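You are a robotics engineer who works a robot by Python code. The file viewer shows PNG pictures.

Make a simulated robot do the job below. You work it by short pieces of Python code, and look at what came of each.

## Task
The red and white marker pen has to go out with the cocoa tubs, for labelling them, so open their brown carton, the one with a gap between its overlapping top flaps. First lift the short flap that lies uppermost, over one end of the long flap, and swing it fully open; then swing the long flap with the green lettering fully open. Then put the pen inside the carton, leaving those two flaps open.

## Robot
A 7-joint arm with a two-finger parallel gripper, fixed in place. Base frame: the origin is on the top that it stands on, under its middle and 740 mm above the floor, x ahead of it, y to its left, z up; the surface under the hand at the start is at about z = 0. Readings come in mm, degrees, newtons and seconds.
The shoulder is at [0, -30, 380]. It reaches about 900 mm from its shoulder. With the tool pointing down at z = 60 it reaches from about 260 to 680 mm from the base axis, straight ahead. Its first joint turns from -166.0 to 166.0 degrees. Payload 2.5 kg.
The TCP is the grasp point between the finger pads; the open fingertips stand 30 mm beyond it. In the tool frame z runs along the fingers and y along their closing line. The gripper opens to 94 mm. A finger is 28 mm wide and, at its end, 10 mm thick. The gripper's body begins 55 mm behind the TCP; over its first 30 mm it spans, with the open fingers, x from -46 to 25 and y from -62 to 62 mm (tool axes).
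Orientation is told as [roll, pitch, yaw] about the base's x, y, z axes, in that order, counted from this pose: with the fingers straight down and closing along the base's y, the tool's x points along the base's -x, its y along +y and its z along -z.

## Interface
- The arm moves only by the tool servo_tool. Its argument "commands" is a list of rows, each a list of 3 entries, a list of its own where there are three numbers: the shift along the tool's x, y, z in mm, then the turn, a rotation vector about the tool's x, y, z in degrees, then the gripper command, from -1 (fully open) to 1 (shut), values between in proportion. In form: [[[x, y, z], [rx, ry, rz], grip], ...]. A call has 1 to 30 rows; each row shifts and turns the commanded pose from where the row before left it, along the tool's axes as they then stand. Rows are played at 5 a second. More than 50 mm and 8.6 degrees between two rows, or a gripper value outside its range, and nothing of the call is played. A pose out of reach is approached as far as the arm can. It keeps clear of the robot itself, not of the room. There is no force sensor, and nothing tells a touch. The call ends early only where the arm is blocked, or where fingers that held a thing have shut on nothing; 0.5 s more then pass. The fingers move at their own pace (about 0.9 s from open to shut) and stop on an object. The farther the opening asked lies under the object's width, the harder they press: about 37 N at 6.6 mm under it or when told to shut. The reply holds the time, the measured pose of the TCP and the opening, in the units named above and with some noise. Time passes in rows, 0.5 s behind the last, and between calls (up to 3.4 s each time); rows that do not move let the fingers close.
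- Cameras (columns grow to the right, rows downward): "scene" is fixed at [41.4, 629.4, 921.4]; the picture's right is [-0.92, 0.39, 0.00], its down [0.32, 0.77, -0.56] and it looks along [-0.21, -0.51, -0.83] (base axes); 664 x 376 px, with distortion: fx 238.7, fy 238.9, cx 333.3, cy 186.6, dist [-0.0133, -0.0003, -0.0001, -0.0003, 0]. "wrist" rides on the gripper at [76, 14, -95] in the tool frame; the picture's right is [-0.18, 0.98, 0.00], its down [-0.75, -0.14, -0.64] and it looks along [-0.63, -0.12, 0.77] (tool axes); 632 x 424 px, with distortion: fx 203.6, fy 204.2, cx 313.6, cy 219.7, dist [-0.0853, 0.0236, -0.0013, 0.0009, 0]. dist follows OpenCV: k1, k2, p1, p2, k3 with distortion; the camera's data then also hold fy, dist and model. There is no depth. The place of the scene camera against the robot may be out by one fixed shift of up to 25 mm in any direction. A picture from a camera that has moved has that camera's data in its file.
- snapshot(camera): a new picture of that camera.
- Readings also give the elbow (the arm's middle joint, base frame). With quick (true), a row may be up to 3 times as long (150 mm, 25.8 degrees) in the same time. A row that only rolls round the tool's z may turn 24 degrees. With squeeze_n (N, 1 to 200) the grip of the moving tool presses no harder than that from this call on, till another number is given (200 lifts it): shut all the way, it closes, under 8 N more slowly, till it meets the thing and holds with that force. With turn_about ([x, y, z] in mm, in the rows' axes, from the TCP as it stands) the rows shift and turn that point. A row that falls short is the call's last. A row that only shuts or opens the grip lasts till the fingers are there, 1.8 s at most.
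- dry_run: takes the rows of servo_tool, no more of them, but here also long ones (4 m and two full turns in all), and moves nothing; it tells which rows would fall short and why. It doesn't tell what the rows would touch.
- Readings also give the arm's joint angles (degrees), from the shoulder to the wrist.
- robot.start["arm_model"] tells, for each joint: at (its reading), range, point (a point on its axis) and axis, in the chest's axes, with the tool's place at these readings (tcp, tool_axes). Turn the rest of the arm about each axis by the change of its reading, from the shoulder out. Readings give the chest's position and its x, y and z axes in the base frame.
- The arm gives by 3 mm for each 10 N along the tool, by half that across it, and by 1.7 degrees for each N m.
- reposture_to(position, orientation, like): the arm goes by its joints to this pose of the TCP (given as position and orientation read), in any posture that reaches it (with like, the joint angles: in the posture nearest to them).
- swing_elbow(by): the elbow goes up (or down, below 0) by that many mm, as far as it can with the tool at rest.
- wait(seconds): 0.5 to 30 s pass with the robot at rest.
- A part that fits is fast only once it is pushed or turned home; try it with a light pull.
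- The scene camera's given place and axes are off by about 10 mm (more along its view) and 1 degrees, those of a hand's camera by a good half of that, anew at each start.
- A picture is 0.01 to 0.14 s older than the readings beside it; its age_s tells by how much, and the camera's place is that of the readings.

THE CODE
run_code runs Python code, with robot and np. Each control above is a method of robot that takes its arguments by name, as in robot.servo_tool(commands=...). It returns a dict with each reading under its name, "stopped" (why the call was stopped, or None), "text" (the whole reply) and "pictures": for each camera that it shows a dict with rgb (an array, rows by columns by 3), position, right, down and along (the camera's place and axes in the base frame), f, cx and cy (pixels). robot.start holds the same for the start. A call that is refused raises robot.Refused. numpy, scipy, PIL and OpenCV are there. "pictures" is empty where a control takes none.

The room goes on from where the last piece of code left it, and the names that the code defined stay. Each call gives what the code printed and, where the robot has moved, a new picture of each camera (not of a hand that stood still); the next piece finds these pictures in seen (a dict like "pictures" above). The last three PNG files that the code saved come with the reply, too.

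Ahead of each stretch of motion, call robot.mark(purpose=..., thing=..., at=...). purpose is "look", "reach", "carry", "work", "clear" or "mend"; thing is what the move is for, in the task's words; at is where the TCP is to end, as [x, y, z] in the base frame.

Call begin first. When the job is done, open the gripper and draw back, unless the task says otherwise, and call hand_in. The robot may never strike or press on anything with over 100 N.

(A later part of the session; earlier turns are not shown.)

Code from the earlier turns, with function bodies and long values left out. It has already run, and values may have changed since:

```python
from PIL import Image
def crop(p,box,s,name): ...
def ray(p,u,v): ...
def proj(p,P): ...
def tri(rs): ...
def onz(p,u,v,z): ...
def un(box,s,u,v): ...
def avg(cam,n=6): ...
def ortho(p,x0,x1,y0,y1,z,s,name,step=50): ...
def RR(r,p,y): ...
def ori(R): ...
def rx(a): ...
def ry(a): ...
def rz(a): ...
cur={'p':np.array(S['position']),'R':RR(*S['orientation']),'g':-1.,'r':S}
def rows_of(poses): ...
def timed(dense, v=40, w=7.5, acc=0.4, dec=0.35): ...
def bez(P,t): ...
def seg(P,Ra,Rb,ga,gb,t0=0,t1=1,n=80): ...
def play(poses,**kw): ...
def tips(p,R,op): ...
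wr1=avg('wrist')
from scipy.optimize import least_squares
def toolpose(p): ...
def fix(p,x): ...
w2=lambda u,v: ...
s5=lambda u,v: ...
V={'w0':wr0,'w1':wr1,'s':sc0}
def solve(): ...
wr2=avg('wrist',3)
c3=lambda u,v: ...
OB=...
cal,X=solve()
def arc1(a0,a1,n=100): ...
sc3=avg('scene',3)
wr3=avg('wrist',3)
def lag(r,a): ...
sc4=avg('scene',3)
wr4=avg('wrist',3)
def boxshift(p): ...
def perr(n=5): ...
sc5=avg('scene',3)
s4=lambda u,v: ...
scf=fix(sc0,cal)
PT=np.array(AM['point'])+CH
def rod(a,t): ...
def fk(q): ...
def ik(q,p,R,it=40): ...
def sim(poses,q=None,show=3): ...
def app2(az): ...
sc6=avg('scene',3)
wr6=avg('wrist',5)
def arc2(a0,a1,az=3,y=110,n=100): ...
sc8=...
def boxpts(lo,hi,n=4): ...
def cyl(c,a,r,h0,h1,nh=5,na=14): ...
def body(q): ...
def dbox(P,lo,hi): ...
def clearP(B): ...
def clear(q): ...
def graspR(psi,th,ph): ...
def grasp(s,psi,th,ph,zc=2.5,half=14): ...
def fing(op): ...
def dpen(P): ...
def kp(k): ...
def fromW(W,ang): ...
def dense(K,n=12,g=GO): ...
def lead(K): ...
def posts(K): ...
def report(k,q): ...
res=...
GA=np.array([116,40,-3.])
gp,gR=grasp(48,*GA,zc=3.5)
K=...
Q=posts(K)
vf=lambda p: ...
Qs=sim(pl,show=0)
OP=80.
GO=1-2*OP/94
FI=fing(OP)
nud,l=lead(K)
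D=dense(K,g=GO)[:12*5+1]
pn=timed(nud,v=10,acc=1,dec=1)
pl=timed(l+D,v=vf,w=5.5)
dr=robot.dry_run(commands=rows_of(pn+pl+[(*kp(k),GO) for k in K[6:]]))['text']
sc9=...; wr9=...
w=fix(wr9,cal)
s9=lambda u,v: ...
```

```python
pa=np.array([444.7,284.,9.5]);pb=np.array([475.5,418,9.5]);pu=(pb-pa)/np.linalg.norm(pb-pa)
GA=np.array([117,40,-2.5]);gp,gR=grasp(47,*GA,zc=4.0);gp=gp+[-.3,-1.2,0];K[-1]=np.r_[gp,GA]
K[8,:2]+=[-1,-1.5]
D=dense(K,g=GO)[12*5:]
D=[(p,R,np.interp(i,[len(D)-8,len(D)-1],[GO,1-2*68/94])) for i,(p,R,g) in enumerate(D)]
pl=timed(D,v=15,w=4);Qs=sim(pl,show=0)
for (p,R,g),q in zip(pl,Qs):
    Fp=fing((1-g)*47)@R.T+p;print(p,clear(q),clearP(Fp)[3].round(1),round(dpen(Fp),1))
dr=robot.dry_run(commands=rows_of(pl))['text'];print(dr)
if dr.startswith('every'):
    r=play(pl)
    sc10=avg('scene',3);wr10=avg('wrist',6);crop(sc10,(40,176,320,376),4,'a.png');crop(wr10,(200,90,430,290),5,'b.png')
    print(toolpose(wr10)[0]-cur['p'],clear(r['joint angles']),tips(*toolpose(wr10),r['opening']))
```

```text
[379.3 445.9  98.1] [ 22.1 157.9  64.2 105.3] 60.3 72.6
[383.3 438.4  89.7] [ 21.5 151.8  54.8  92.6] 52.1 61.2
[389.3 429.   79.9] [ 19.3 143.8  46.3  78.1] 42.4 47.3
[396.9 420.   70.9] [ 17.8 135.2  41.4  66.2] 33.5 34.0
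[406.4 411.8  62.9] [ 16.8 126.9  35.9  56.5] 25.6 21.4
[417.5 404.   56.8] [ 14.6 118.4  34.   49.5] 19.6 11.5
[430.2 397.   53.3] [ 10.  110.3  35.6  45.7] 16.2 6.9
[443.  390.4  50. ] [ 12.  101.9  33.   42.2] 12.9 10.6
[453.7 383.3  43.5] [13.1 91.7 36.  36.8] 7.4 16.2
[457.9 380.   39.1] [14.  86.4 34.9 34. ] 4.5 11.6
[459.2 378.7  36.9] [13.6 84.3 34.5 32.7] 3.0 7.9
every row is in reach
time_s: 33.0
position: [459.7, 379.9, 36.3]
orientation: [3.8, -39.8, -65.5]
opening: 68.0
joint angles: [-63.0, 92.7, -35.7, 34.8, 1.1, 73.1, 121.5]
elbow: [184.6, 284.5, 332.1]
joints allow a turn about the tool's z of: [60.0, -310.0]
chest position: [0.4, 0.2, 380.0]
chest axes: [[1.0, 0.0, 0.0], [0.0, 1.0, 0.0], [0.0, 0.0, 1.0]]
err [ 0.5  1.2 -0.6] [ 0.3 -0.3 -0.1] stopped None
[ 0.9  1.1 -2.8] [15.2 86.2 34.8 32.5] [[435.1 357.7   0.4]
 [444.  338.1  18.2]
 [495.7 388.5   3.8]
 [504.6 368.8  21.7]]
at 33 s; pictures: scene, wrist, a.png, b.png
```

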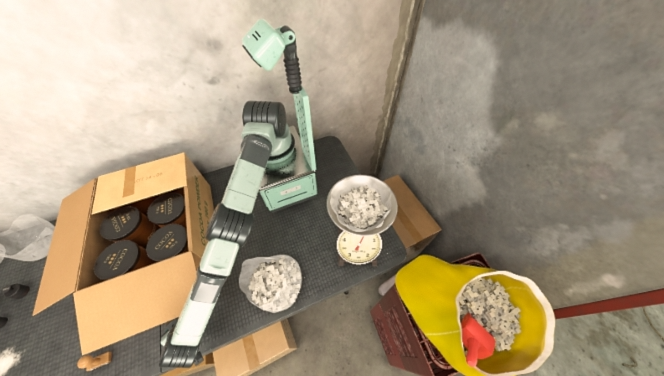

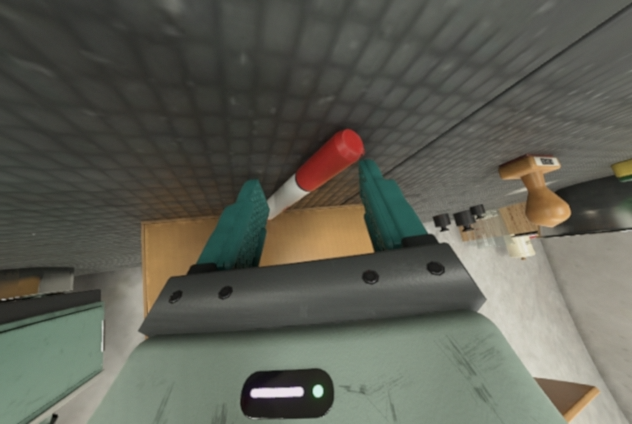

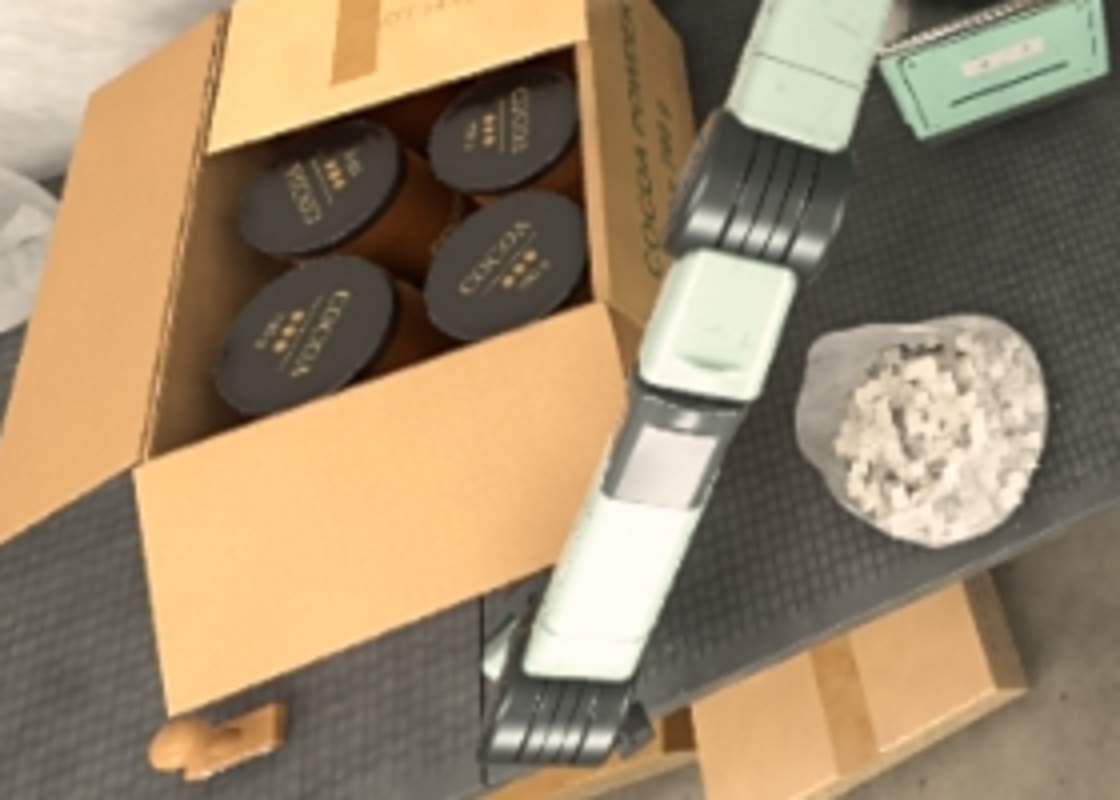

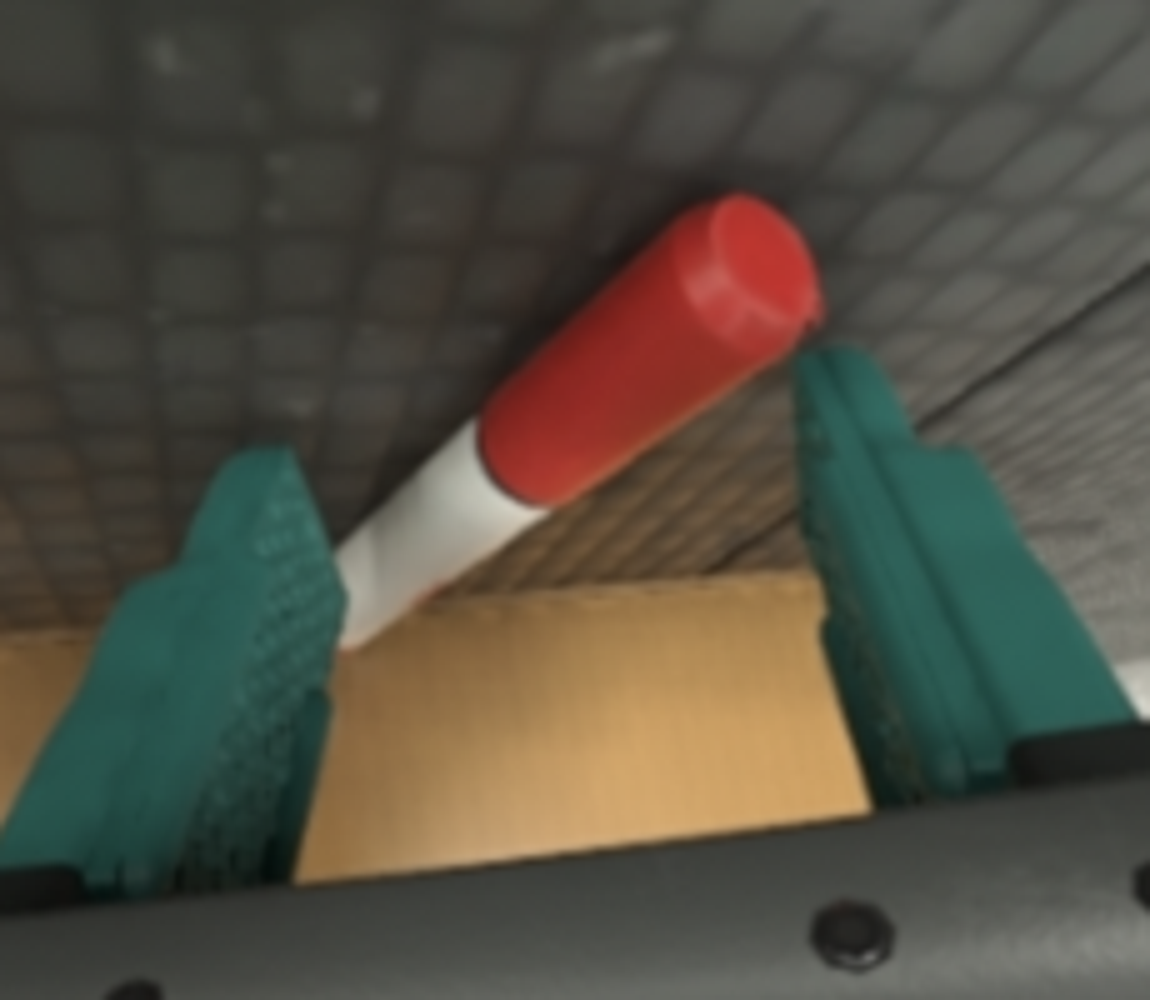

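```python
r=play([(cur['p'],cur['R'],1.)],squeeze_n=22)
wr11=avg('wrist',4);crop(wr11,(200,60,430,290),4,'b.png')
```

```text
time_s: 35.3
position: [459.9, 379.9, 36.5]
orientation: [3.8, -39.8, -65.5]
opening: 19.2
joint angles: [-63.0, 92.7, -35.8, 34.8, 1.0, 73.1, 121.5]
elbow: [184.6, 284.5, 332.1]
joints allow a turn about the tool's z of: [60.0, -310.0]
chest position: [0.4, 0.2, 380.0]
chest axes: [[1.0, 0.0, 0.0], [0.0, 1.0, 0.0], [0.0, 0.0, 1.0]]
err [ 0.7  1.2 -0.4] [ 0.3 -0.3 -0.1] stopped None
at 35 s; pictures: scene, wrist, b.png
```

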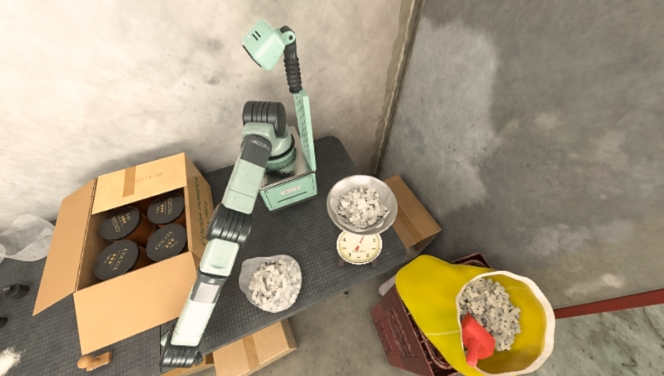

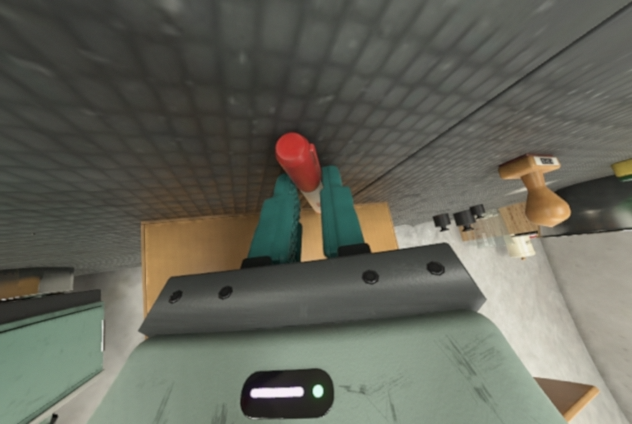

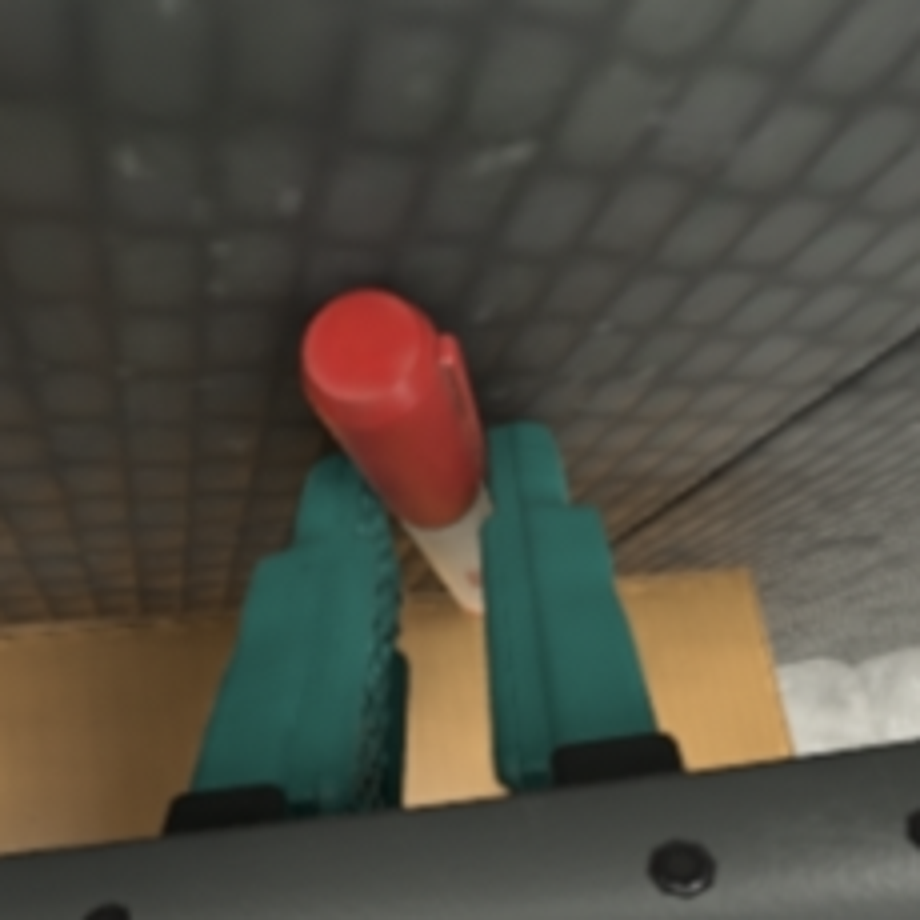

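```python
pm,Rm=toolpose(wr11);w=fix(wr11,cal);c4=lambda u,v: un((200,60),4,u,v)
o,d=ray(w,*c4(362,342));ot=Rm.T@(o-pm);dt=Rm.T@d
capw=onz(w,*c4(362,342),10.);print('cap end',capw,Rm.T@(capw-pm))
dirw=-np.array([np.cos(np.radians(117)),np.sin(np.radians(117)),0])
PC=Rm.T@(capw-pm);PD=Rm.T@dirw;PC[1]=0;print(PC,PD,pm)
PEN=cyl(PC,PD,10.5,0,140,12,8);FI=fing(19)
def placepose(c,psi,dz=0):
    R=graspR(psi,40,0);return np.r_[np.array([c[0],c[1],199+10+dz])-R@(PC+70*PD),psi,40,0]
kend=placepose((417,175),125,38);print(kend)
KR=np.vstack([K[-1],K[8]+[0,0,3,0,0,0],K[7]+[0,0,3,0,0,0],K[6],K[5]]+[np.array(v,float) for v in([355,485,135,110,25,-4],[340,515,180,115,18,-2],[335,525,235,120,15,0],[335,515,290,122,18,0],[345,470,335,124,24,0],[360,400,350,125,31,0],[378,320,338,125,37,0],[392,250,310,125,40,0])]+[kend])
qn=np.array(cur['r']['joint angles'])
def rep2(k,q):
    p,R=kp(k);q,e=ik(q,p,R);Pp=np.vstack([PEN,FI])@R.T+p
    return clear(q),clearP(Pp),np.linalg.norm(p-205*R[:,2]-PT[1])
def pen_(k,i):
    c,cp,wd=rep2(k,Q[i])
    return np.r_[3*max(0,np.interp(i,[1,5],[16,26])-c[0]),max(0,40-c[2]),max(0,25-c[3]),3*max(0,wd-683),3*max(0,35-cp[0]),3*max(0,(35 if i>5 else 0)-cp[1]),3*max(0,np.interp(i,[1,3],[10,28])-cp[3]),5*max(0,k[4]-41),5*max(0,-6-k[5])]
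for rep in range(4):
    Q=np.array(sim(dense(KR,4),qn,0)[::4]);K0=KR.copy();cache={}
    so=least_squares(lambda x:res(x-1000),K0[1:-1].ravel()+1000,diff_step=2e-4,max_nfev=25)
    KR=np.vstack([K0[:1],(so.x-1000).reshape(-1,6),K0[-1:]])
print(KR)
vf2=lambda p: np.interp(p[2],[50,280],[17,42])
pl=timed(dense(KR,g=1.),v=vf2,w=5);Qs=sim(pl,show=0)
for (p,R,g),q in zip(pl,Qs): print(p,q,clear(q),clearP(PEN@R.T+p))
print(len(pl),robot.dry_run(commands=rows_of(pl[:30]))['text'])
```

```text
cap end [443.2 412.6  10. ] [43.9 -1.7 -4.9]
[43.9  0.  -4.9] [-0.8  0.   0.6] [460.3 380.   34.4]
[397.8 202.2 271.2 125.   40.    0. ]
[[459.2 378.7  36.9 117.   40.   -2.5]
 [434.2 397.9  44.6 111.5  39.4  -6.2]
 [410.3 420.1  57.9 108.5  37.2  -6.2]
 [389.1 447.2  80.3 107.8  33.6  -6.1]
 [371.  476.5 111.7 109.6  28.9  -5.9]
 [356.6 503.6 150.7 113.   24.   -5.8]
 [346.8 522.6 194.6 117.1  20.1  -5.7]
 [342.2 525.5 239.3 120.9  18.2  -5.3]
 [343.1 504.3 279.7 123.3  19.6  -4.1]
 [348.9 463.3 310.4 124.7  23.3  -2.7]
 [358.5 407.9 326.9 125.4  28.3  -1.6]
 [370.7 343.2 326.3 125.5  33.4  -0.7]
 [384.  273.6 307.4 125.3  38.   -0.2]
 [397.8 202.2 271.2 125.   40.    0. ]]
[453.8 382.5  38.1] [-63.9  92.2 -35.9  35.9   1.4  73.3 123.4] [15.9 88.9 35.7 33.9] [151.2  20.7 196.2   3.3]
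[443.3 390.5  41.2] [-65.1  91.9 -36.2  36.2   2.1  74.1 127. ] [15.7 98.2 33.1 37.5] [147.8  27.6 188.7   6.5]
[430.8 400.8  46.1] [-65.8  91.9 -36.   34.7   2.9  76.5 129.6] [ 14.1 110.1  34.9  43.5] [142.8  37.  179.4  10.5]
[419.  411.3  52.2] [-66.3  91.6 -35.5  33.2   3.8  78.7 131.1] [ 15.8 121.4  37.3  51.8] [136.8  47.1 170.8  14.8]
[408.  422.7  59.8] [-67.   90.7 -34.9  32.9   4.6  79.9 132. ] [ 19.4 132.3  41.2  62.4] [129.8  58.8 163.4  20.2]
[398.  435.   69.4] [-67.8  89.4 -34.3  32.9   5.3  80.4 132.5] [ 21.4 143.2  47.9  75.6] [121.3  71.7 157.7  27.1]
[388.6 447.9  80.9] [-68.6  87.9 -33.6  33.2   6.   80.7 132.7] [ 23.9 154.2  55.8  91.4] [111.8  85.6 153.   35.4]
[379.8 461.4  94.5] [-69.5  85.9 -32.9  34.2   6.7  80.2 132.3] [ 27.  164.9  64.9 109.8] [101.4 100.7 148.9  45.4]
[371.6 475.4 110.4] [-70.5  83.6 -32.2  35.5   7.2  79.4 131.2] [ 32.2 175.5  79.2 131. ] [ 90.2 116.7 145.8  57.4]
[363.8 489.6 128.8] [-71.3  81.1 -31.5  36.5   7.7  78.7 129.8] [ 44.3 185.9  80.5 155.1] [ 78.4 133.6 144.1  71.8]
[356.7 503.5 150.5] [-72.   78.4 -30.6  37.6   8.1  77.9 127.8] [ 61.9 195.5  80.1 182.5] [ 65.  150.6 143.6  89.4]
[350.3 516.9 175.7] [-72.4  75.6 -29.8  38.1   8.5  77.7 125.3] [ 83.6 204.3  81.  211.3] [ 50.9 167.5 144.6 110.7]
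[345.1 523.8 206.6] [-73.   71.6 -29.   40.5   8.5  77.1 121.9] [107.9 209.3  82.2 243.9] [ 37.5 178.2 144.4 138.4]
[342.2 525.3 242.3] [-73.3  67.6 -28.6  42.1   8.1  78.  118.1] [137.1 215.7  88.3 280.9] [ 34.8 182.7 143.1 172.3]
[343.  506.6 276.8] [-74.3  62.2 -29.3  47.8   6.5  78.4 114.4] [163.4 213.3 115.7 315.7] [ 36.9 163.8 132.7 208.6]
[347.  475.5 304. ] [-75.6  56.9 -30.9  55.5   3.9  77.7 111.3] [180.2 206.4 140.3 340.3] [ 52.1 131.8 117.2 239.9]
[353.1 438.  321.1] [-77.2  52.2 -33.   63.8   0.6  75.8 109.1] [182.8 196.3 149.8 349.8] [ 59.1  98.5 104.9 262.4]
[360.4 397.6 326.9] [-78.7  48.5 -35.3  72.5  -2.8  72.4 107.8] [171.5 182.2 147.8 347.8] [ 54.8  66.3 104.2 274. ]
[368.1 356.6 326.5] [-80.   45.6 -37.7  80.7  -6.1  68.3 107.2] [154.  160.7 139.9 339.9] [ 44.7  45.5 102.7 279.1]
[375.8 316.  321.9] [-80.9  43.5 -40.   88.3  -9.3  63.8 107.1] [132.8 134.2 128.4 328.4] [ 46.8  44.7 114.9 279.7]
[383.3 277.2 308.7] [-81.2  42.7 -42.   95.3 -11.9  58.3 107.6] [106.  106.7 109.7 309.7] [ 37.9  35.7 133.9 270.7]
[390.6 239.4 292.5] [-80.6  42.5 -43.6 101.6 -13.9  52.3 107.9] [ 80.8  84.5  90.3 290.3] [ 22.7  21.9 157.  256.9]
[395.5 214.3 278.5] [-79.7  42.9 -44.4 105.4 -14.9  47.8 108.2] [ 57.1  68.   91.4 274.9] [ 19.8   8.9 174.3 243.9]
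[397.8 202.2 271.2] [-79.1  43.2 -44.7 107.2 -15.3  45.5 108.2] [ 45.4  54.7  87.8 267.2] [ 28.2   1.5 183.  236.5]
24 every row is in reach
at 35 s; pictures: scene, wrist
```

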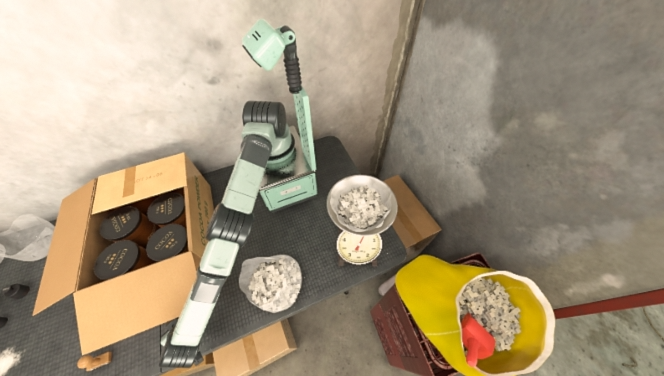

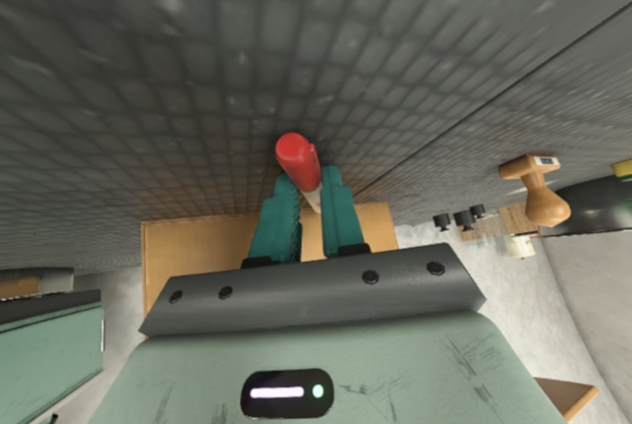

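```python
pl2=[(p+[0,0,np.interp(i,[0,2,5],[3.5,3,0])],R,g) for i,(p,R,g) in enumerate(pl)]
robot.mark(purpose='carry',thing='red and white marker pen',at=[float(v) for v in placepose((417,175),125)[:3]])
r=play(pl2)
sc12=avg('scene',4);wr12=avg('wrist',6);crop(sc12,(30,130,290,376),4,'a.png');crop(wr12,(0,0,632,424),2,'b.png');crop(wr12,(200,60,430,290),4,'c.png')
print(toolpose(wr12)[0]-cur['p'])
```

```text
time_s: 40.5
position: [397.4, 202.9, 269.8]
orientation: [0.7, -39.9, -55.6]
opening: 19.2
joint angles: [-80.1, 43.9, -46.2, 107.6, -13.6, 44.5, 107.5]
elbow: [75.7, 234.2, 623.8]
joints allow a turn about the tool's z of: [130.0, -320.0]
chest position: [0.4, 0.2, 380.0]
chest axes: [[1.0, 0.0, 0.0], [0.0, 1.0, 0.0], [0.0, 0.0, 1.0]]
err [-0.4  0.7 -1.4] [ 0.4 -0.4 -0.2] stopped None
[ 0.6 -0.6 -2.7]
at 41 s; pictures: scene, wrist, a.png, b.png, c.png
```

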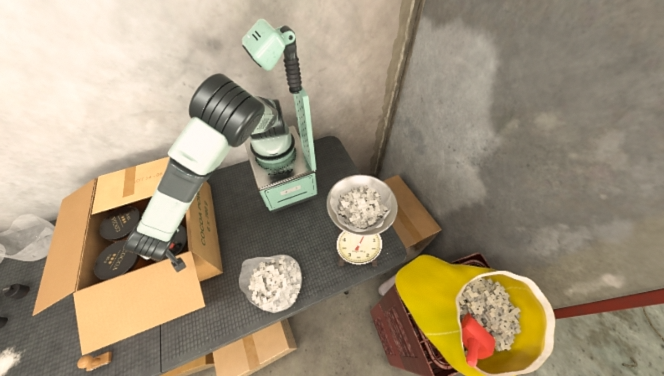

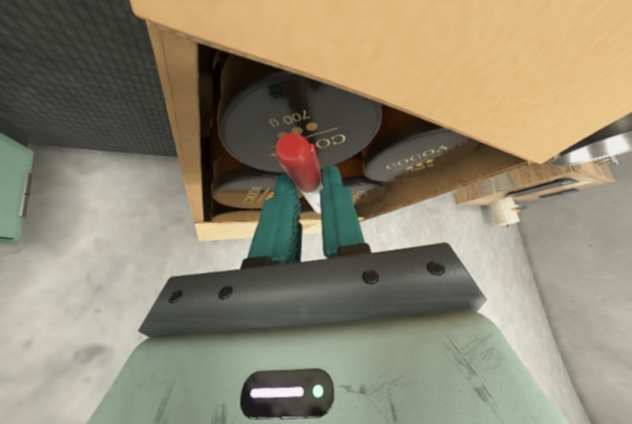

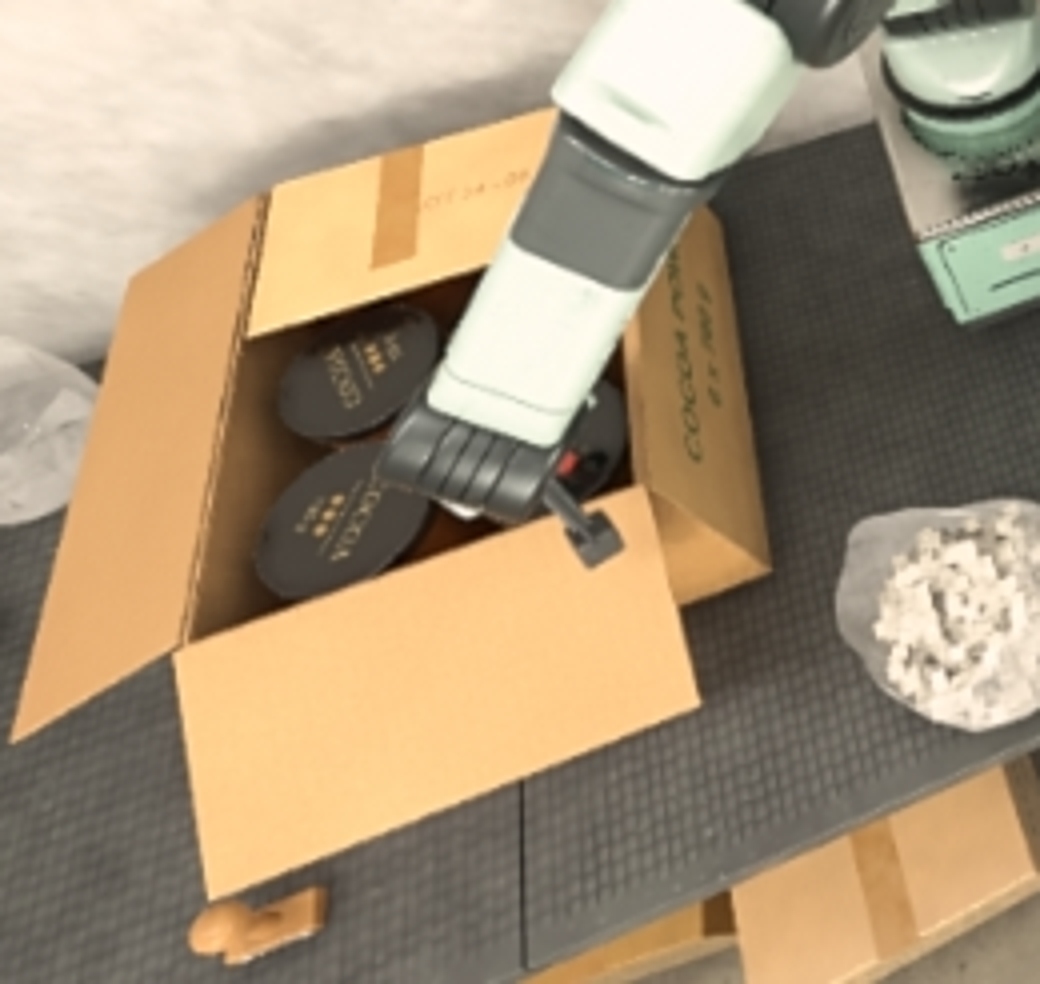

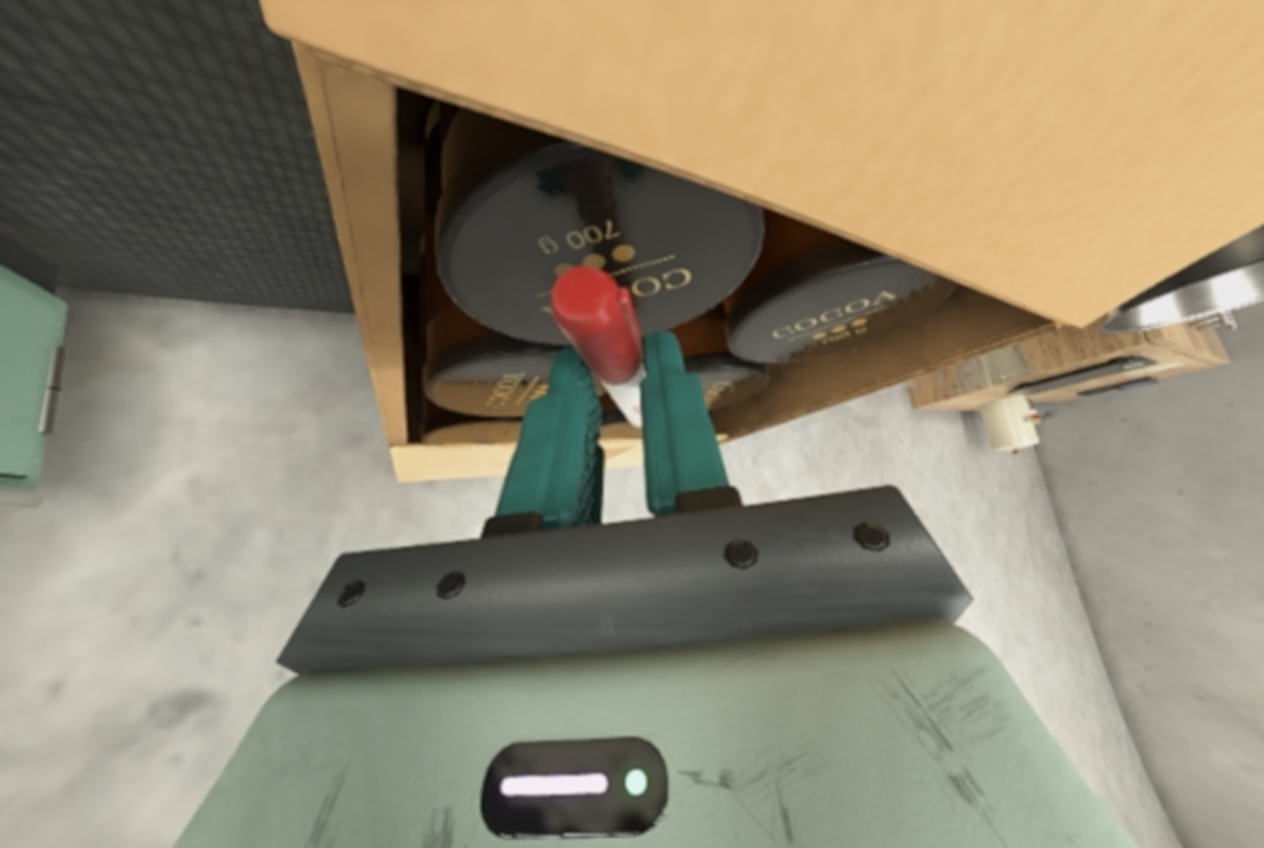

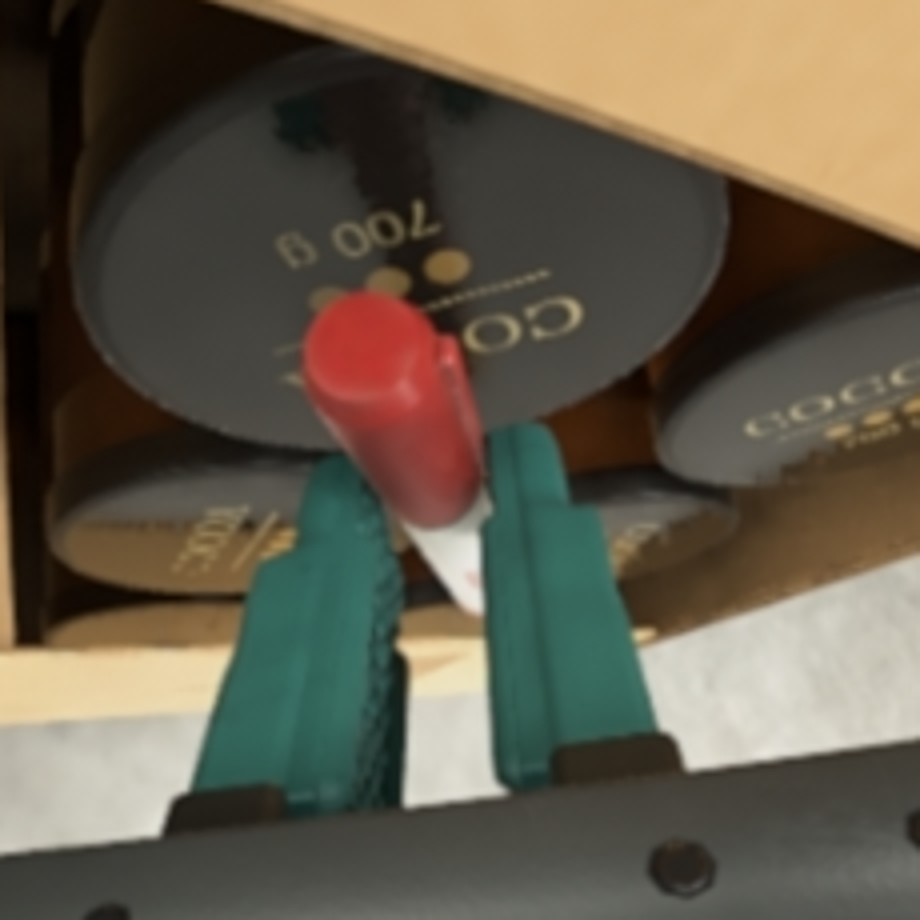

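```python
w=fix(wr12,cal);s=fix(sc9,cal)
for a,b in(((446,266),(411.3,199.3)),((386,283),(403,191.3))):
    uv=proj(s,[b[0],b[1],199])[0];print(tri([ray(w,*c4(*a)),ray(s,*uv)]))
for a,b in(((876,420),(568.7,176.3)),):
    uv=proj(s,[b[0],b[1],199])[0];print(tri([ray(w,*c4(*a)),ray(s,*uv)]))
print('lower flap corner',tri([ray(w,*w2(390,447)),ray(s,*s9(586,40))]))
print('cap',tri([ray(w,*c4(362,345)),ray(s,*un((30,130),4,574,466))]), toolpose(wr12)[0]+toolpose(wr12)[1]@PC)
ortho(w,330,500,100,270,198,5,'a.png',step=20)
```

```text
(array([404.2, 207.1, 211.8]), [np.float64(0.32438075227804786), np.float64(0.32438075227803176)])
(array([397.2, 198.4, 210.3]), [np.float64(0.01981251288451938), np.float64(0.01981251288447265)])
(array([563.6, 178.2, 205.3]), [np.float64(2.0430248658828294), np.float64(2.0430248658829218)])
lower flap corner (array([327.5,  11.7, 229.7]), [np.float64(1.5593407864720643), np.float64(1.5593407864721724)])
cap (array([370.3, 237.9, 248.5]), [np.float64(2.675846501898973), np.float64(2.675846501898942)]) [377.6 232.  244.2]
at 41 s; pictures: a.png
```

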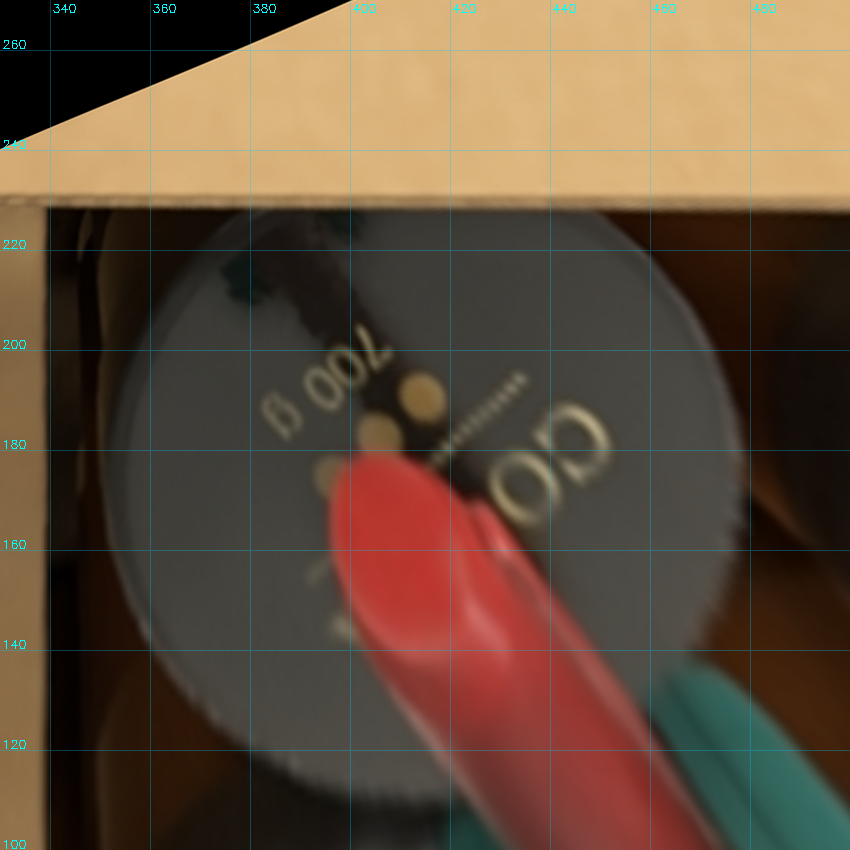

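```python
V.update(w3=wr3,w4=wr4,w6=wr6,w9=wr9,w10=wr10,w12=wr12)
c8=lambda u,v: un((300,100),8,u,v); c5=lambda u,v: un((200,90),5,u,v)
OB+=[('w3','tubB',w2(140,382)),('w4','tubB',w2(29,453)),('w6','tubB',w2(218,186)),('s','tubB',s4(685,569)),
('w3','Lc',w2(366,448)),('w4','Lc',w2(281,530)),('s','Lc',s4(559,667)),
('w9','cap',c8(655,190)),('w10','cap',c5(760,255)),('s','cap',s5(660,1024)),
('w9','speck',c8(545,50)),('w10','speck',c5(635,52)),
('w12','dotR',c4(446,266)),('s','dotR',tuple(proj(s,[411.3,199.3,199])[0])),
('w12','dotM',c4(386,283)),('s','dotM',tuple(proj(s,[403,191.3,199])[0])),
('w12','dot3',c4(876,420)),('s','dot3',tuple(proj(s,[568.7,176.3,199])[0])),
('w12','Ln2',w2(390,447)),('s','Ln2',s9(586,40)),('w12','D2',w2(272,32)),('s','D2',s9(604,301)),('w12','C2',w2(1085,325)),('s','C2',s9(133,467))]
cal2,X=solve()
for z in(198,201,204):
    print(z,onz(fix(wr12,cal2),*c4(386,283),z),onz(fix(sc9,cal2),*proj(s,[403,191.3,199])[0],z))
print('cap in hand',Rm.T@(onz(fix(wr11,cal2),*c4(362,342),10.)-pm))
```

```text
cal [ -1.8  -1.1   0.3  -0.9  -0.2  -0.4  -9.2   7.5 -10.9  -0.1  -0.1  -0. ] rms 1.3420605992149757 11.407555249321199
A [ 324.6 -160.4  228.4]
B [ 629.6 -155.8  227.5]
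C [624.  260.9 237.9]
C2 [630.8 261.4 235.8]
D [321.8 261.5 235.7]
D2 [328.1 260.1 235.2]
G1 [467.5   6.3 229.7]
G2 [466.3 101.4 234.8]
Lc [468.8 253.  231.1]
Ln [322.9   5.3 227.4]
Ln2 [328.3   9.9 229.7]
Uf [624.3 106.  237.9]
Un [321.9 104.1 234. ]
cap [473.4 416.5   8.3]
dot3 [562.8 177.  205.6]
dotM [399.3 194.7 207. ]
dotR [406.3 203.6 208.4]
speck [450.8 437.9   7.4]
t1 [530.5 -63.2 232.8]
t2 [491.8 -63.1 233.5]
t3 [498.5 214.1 236.4]
t4 [424.4 213.2 236.2]
tub [417.9  51.1 201.3]
tubB [403.7 190.1 182.9]
198 [405.3 183.3 198. ] [403.5 189.2 198. ]
201 [403.3 187.1 201. ] [401.9 191.  201. ]
204 [401.3 190.9 204. ] [400.3 192.9 204. ]
cap in hand [44.2 -1.4 -5.1]
at 41 s; pictures: none, as the robot has not moved
```

```python
OB=[o for o in OB if o[1]!='tubB']
OB+=[('w3','tubB',w2(140,382)),('s','tubB',s4(685,569)),('w6','tubC',w2(218,186)),('s','tubC',s4(685,569))]
cal2,X=solve()
ims=[np.array(Image.fromarray(p['rgb']).crop((135,185,200,265)).resize((390,480),Image.BICUBIC)) for p in(sc3,sc4,sc5,sc6,sc8,sc9)]
Image.fromarray(np.vstack([np.hstack(ims[:3]),np.hstack(ims[3:])])).save('a.png')
```

```text
cal [ -1.6  -1.   -0.3  -0.8  -0.2  -0.5  -8.6   6.8 -11.7  -0.2  -0.1  -0. ] rms 0.5699451071358586 2.4084688955133515
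A [ 324.4 -161.3  228.5]
B [ 629.9 -156.5  227.5]
C [623.8 260.2 237.9]
C2 [630.4 261.5 235.8]
D [321.7 260.7 235.6]
D2 [327.8 260.7 235.8]
G1 [467.4   5.7 229.7]
G2 [466.3 100.8 234.9]
Lc [469.  252.1 231.4]
Ln [322.8   4.6 227.5]
Ln2 [327.7  10.3 230.4]
Uf [624.1 105.5 238. ]
Un [321.7 103.6 234.1]
cap [473.6 416.1   8. ]
dot3 [562.7 176.8 205.6]
dotM [399.6 193.5 206.2]
dotR [407.  202.3 207.4]
speck [452.1 436.    5.3]
t1 [530.6 -63.8 232.8]
t2 [491.8 -63.7 233.5]
t3 [498.2 213.4 236.5]
t4 [424.2 212.4 236.3]
tub [417.9  50.4 201.5]
tubB [398.1 189.9 200.5]
tubC [398.7 189.2 199.8]
at 41 s; pictures: a.png
```

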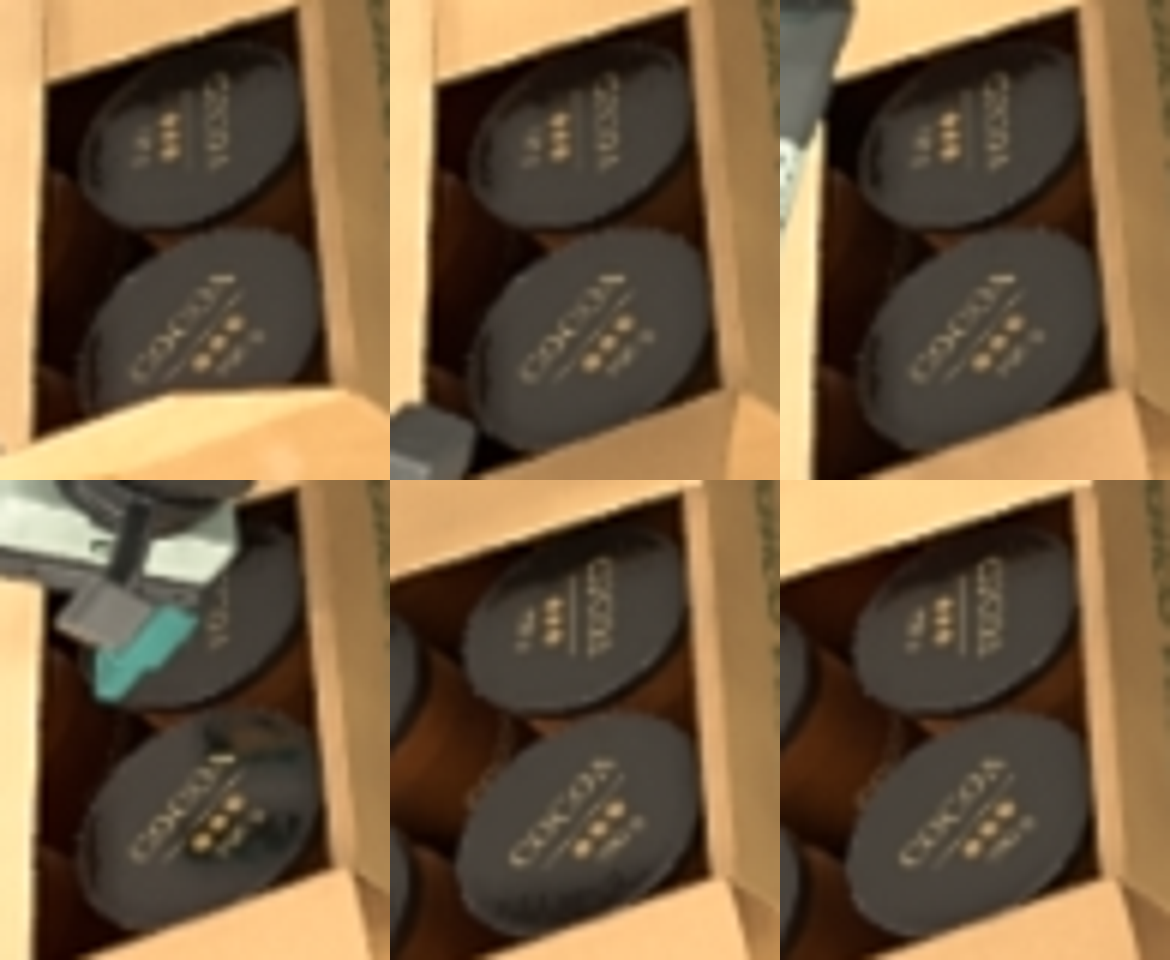

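```python
k=placepose((413.5,178),125);k[2]=238.5;pp,Rp=kp(k)
robot.mark(purpose='carry',thing='red and white marker pen',at=[float(v) for v in pp])
r=play(timed(seg([cur['p'],pp+[0,0,12],pp],cur['R'],Rp,1,1),v=11,acc=.6,dec=.3))
wr13=avg('wrist',5);crop(wr13,(200,60,430,290),4,'c.png');print(toolpose(wr13)[0])
```

```text
time_s: 41.7
position: [393.7, 205.7, 242.2]
orientation: [0.8, -40.2, -55.7]
opening: 19.2
joint angles: [-80.0, 47.3, -44.9, 107.8, -12.4, 42.1, 109.2]
elbow: [74.9, 249.1, 609.7]
joints allow a turn about the tool's z of: [130.0, -320.0]
chest position: [0.3, 0.2, 380.0]
chest axes: [[1.0, 0.0, 0.0002], [0.0, 1.0, 0.0001], [-0.0002, -0.0001, 1.0]]
err [-0.6  0.5  3.7] [ 0.2 -0.6 -0.2] stopped None
[394.8 205.9 239.8]
at 42 s; pictures: scene, wrist, c.png
```

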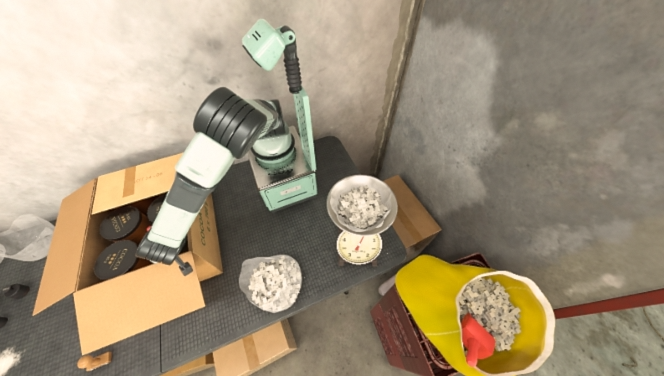

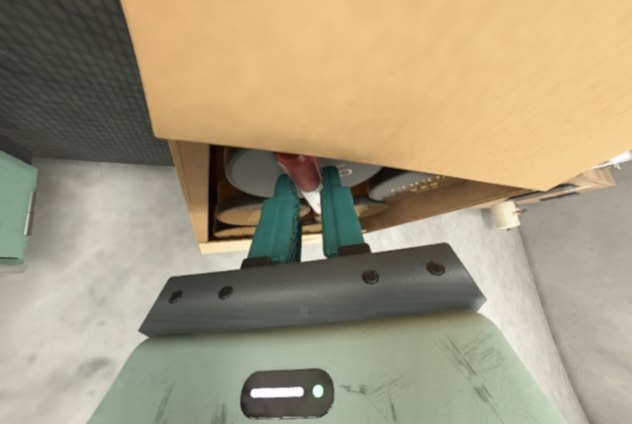

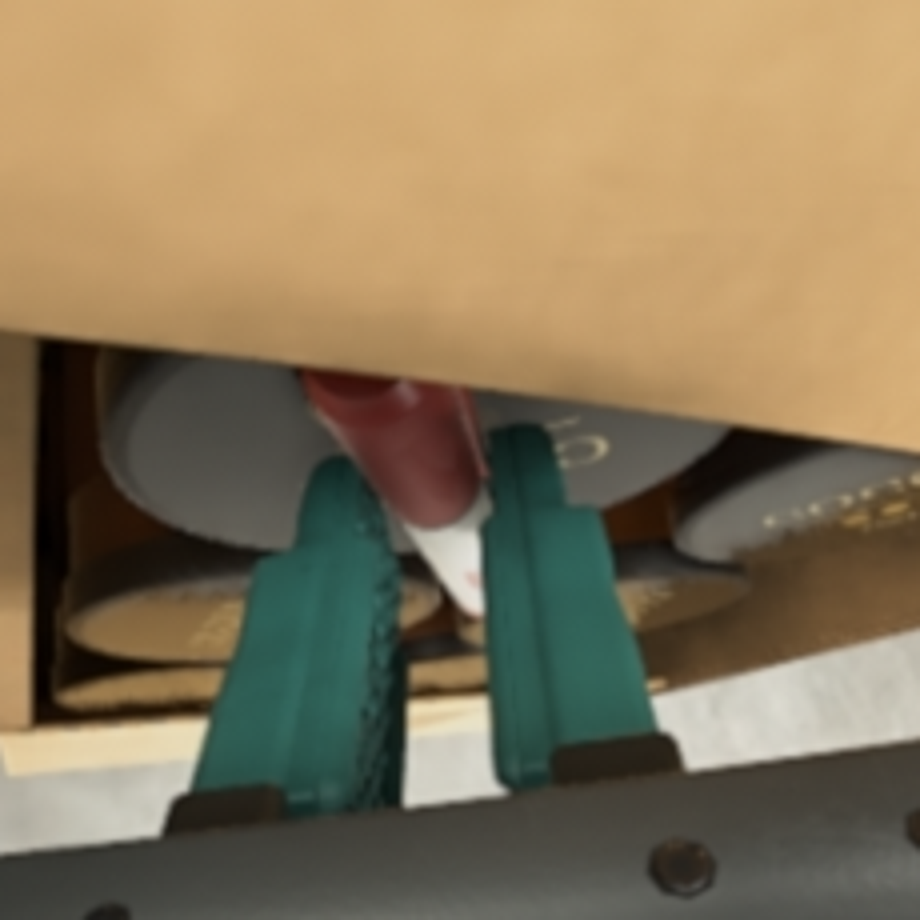

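```python
def plane(p,a,b):
    o,d=ray(p,*a);_,e=ray(p,*b);n=np.cross(d,e);return o,n/np.linalg.norm(n)
PL=[plane(fix(wr6,cal2),w2(0,410),w2(288,640)),plane(fix(wr2,cal2),(0,73),(170,58)),plane(fix(wr1,cal2),w2(160,203),w2(444,140))]
A_=np.array([[n[0],n[2]] for o,n in PL]);b_=np.array([n@o-n[1]*80 for o,n in PL]);print('stub inner edge x,z',np.linalg.lstsq(A_,b_,rcond=None)[0])
print('lower flap corner',tri([ray(fix(wr12,cal2),*w2(390,447)),ray(fix(wr13,cal2),199,243),ray(fix(sc9,cal2),*s9(586,40))]))
print('hinge corner',tri([ray(fix(wr12,cal2),*w2(272,32)),ray(fix(wr13,cal2),155,137)]))
p_,R_=toolpose(wr13);print('pen axis',p_+R_@PC,p_+R_@(PC+140*PD))
```

```text
stub inner edge x,z [335.8 248.7]
lower flap corner (array([327.7,   9. , 228.7]), [np.float64(1.5454935687747113), np.float64(1.1937825120420098), np.float64(0.7582332774776606)])
hinge corner (array([327.2, 258.6, 233. ]), [np.float64(0.10800019391665909), np.float64(0.10800019391675503)])
pen axis [374.1 236.3 215.3] [454.  121.3 215.9]
at 42 s; pictures: none, as the robot has not moved
```

```python
p0=cur['p']+[0,0,4.5];Rp=cur['R'];g1=1-2*42/94;pe=p0+[-25,35,150]
robot.mark(purpose='clear',thing='red and white marker pen',at=[float(v) for v in pe])
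up=timed(seg([p0,p0+[0,0,70],pe],Rp,graspR(125,22,0),g1,g1,.25,1),v=32,w=5,acc=.3)
up=[(p,R,g1 if p[2]<p0[2]+40 else -1.) for p,R,g in up]
r=play([(p0,Rp,1.),(p0,Rp,g1)]+up)
sc14=avg('scene',4);wr14=avg('wrist',4);crop(sc14,(20,130,290,376),4,'a.png');crop(wr14,(0,0,632,424),2,'b.png')
```

```text
time_s: 44.6
position: [368.0, 238.8, 390.3]
orientation: [0.4, -21.8, -55.1]
opening: 94.1
joint angles: [-77.4, 25.3, -42.1, 99.2, -5.9, 62.4, 95.9]
elbow: [62.7, 142.2, 699.3]
joints allow a turn about the tool's z of: [0.0, -290.0]
chest position: [0.4, 0.2, 380.0]
chest axes: [[1.0, 0.0, 0.0], [0.0, 1.0, 0.0], [0.0, 0.0, 1.0]]
err [-1.3 -1.4 -2.7] [ 0.4 -0.2  0. ] stopped None
at 45 s; pictures: scene, wrist, a.png, b.png
```

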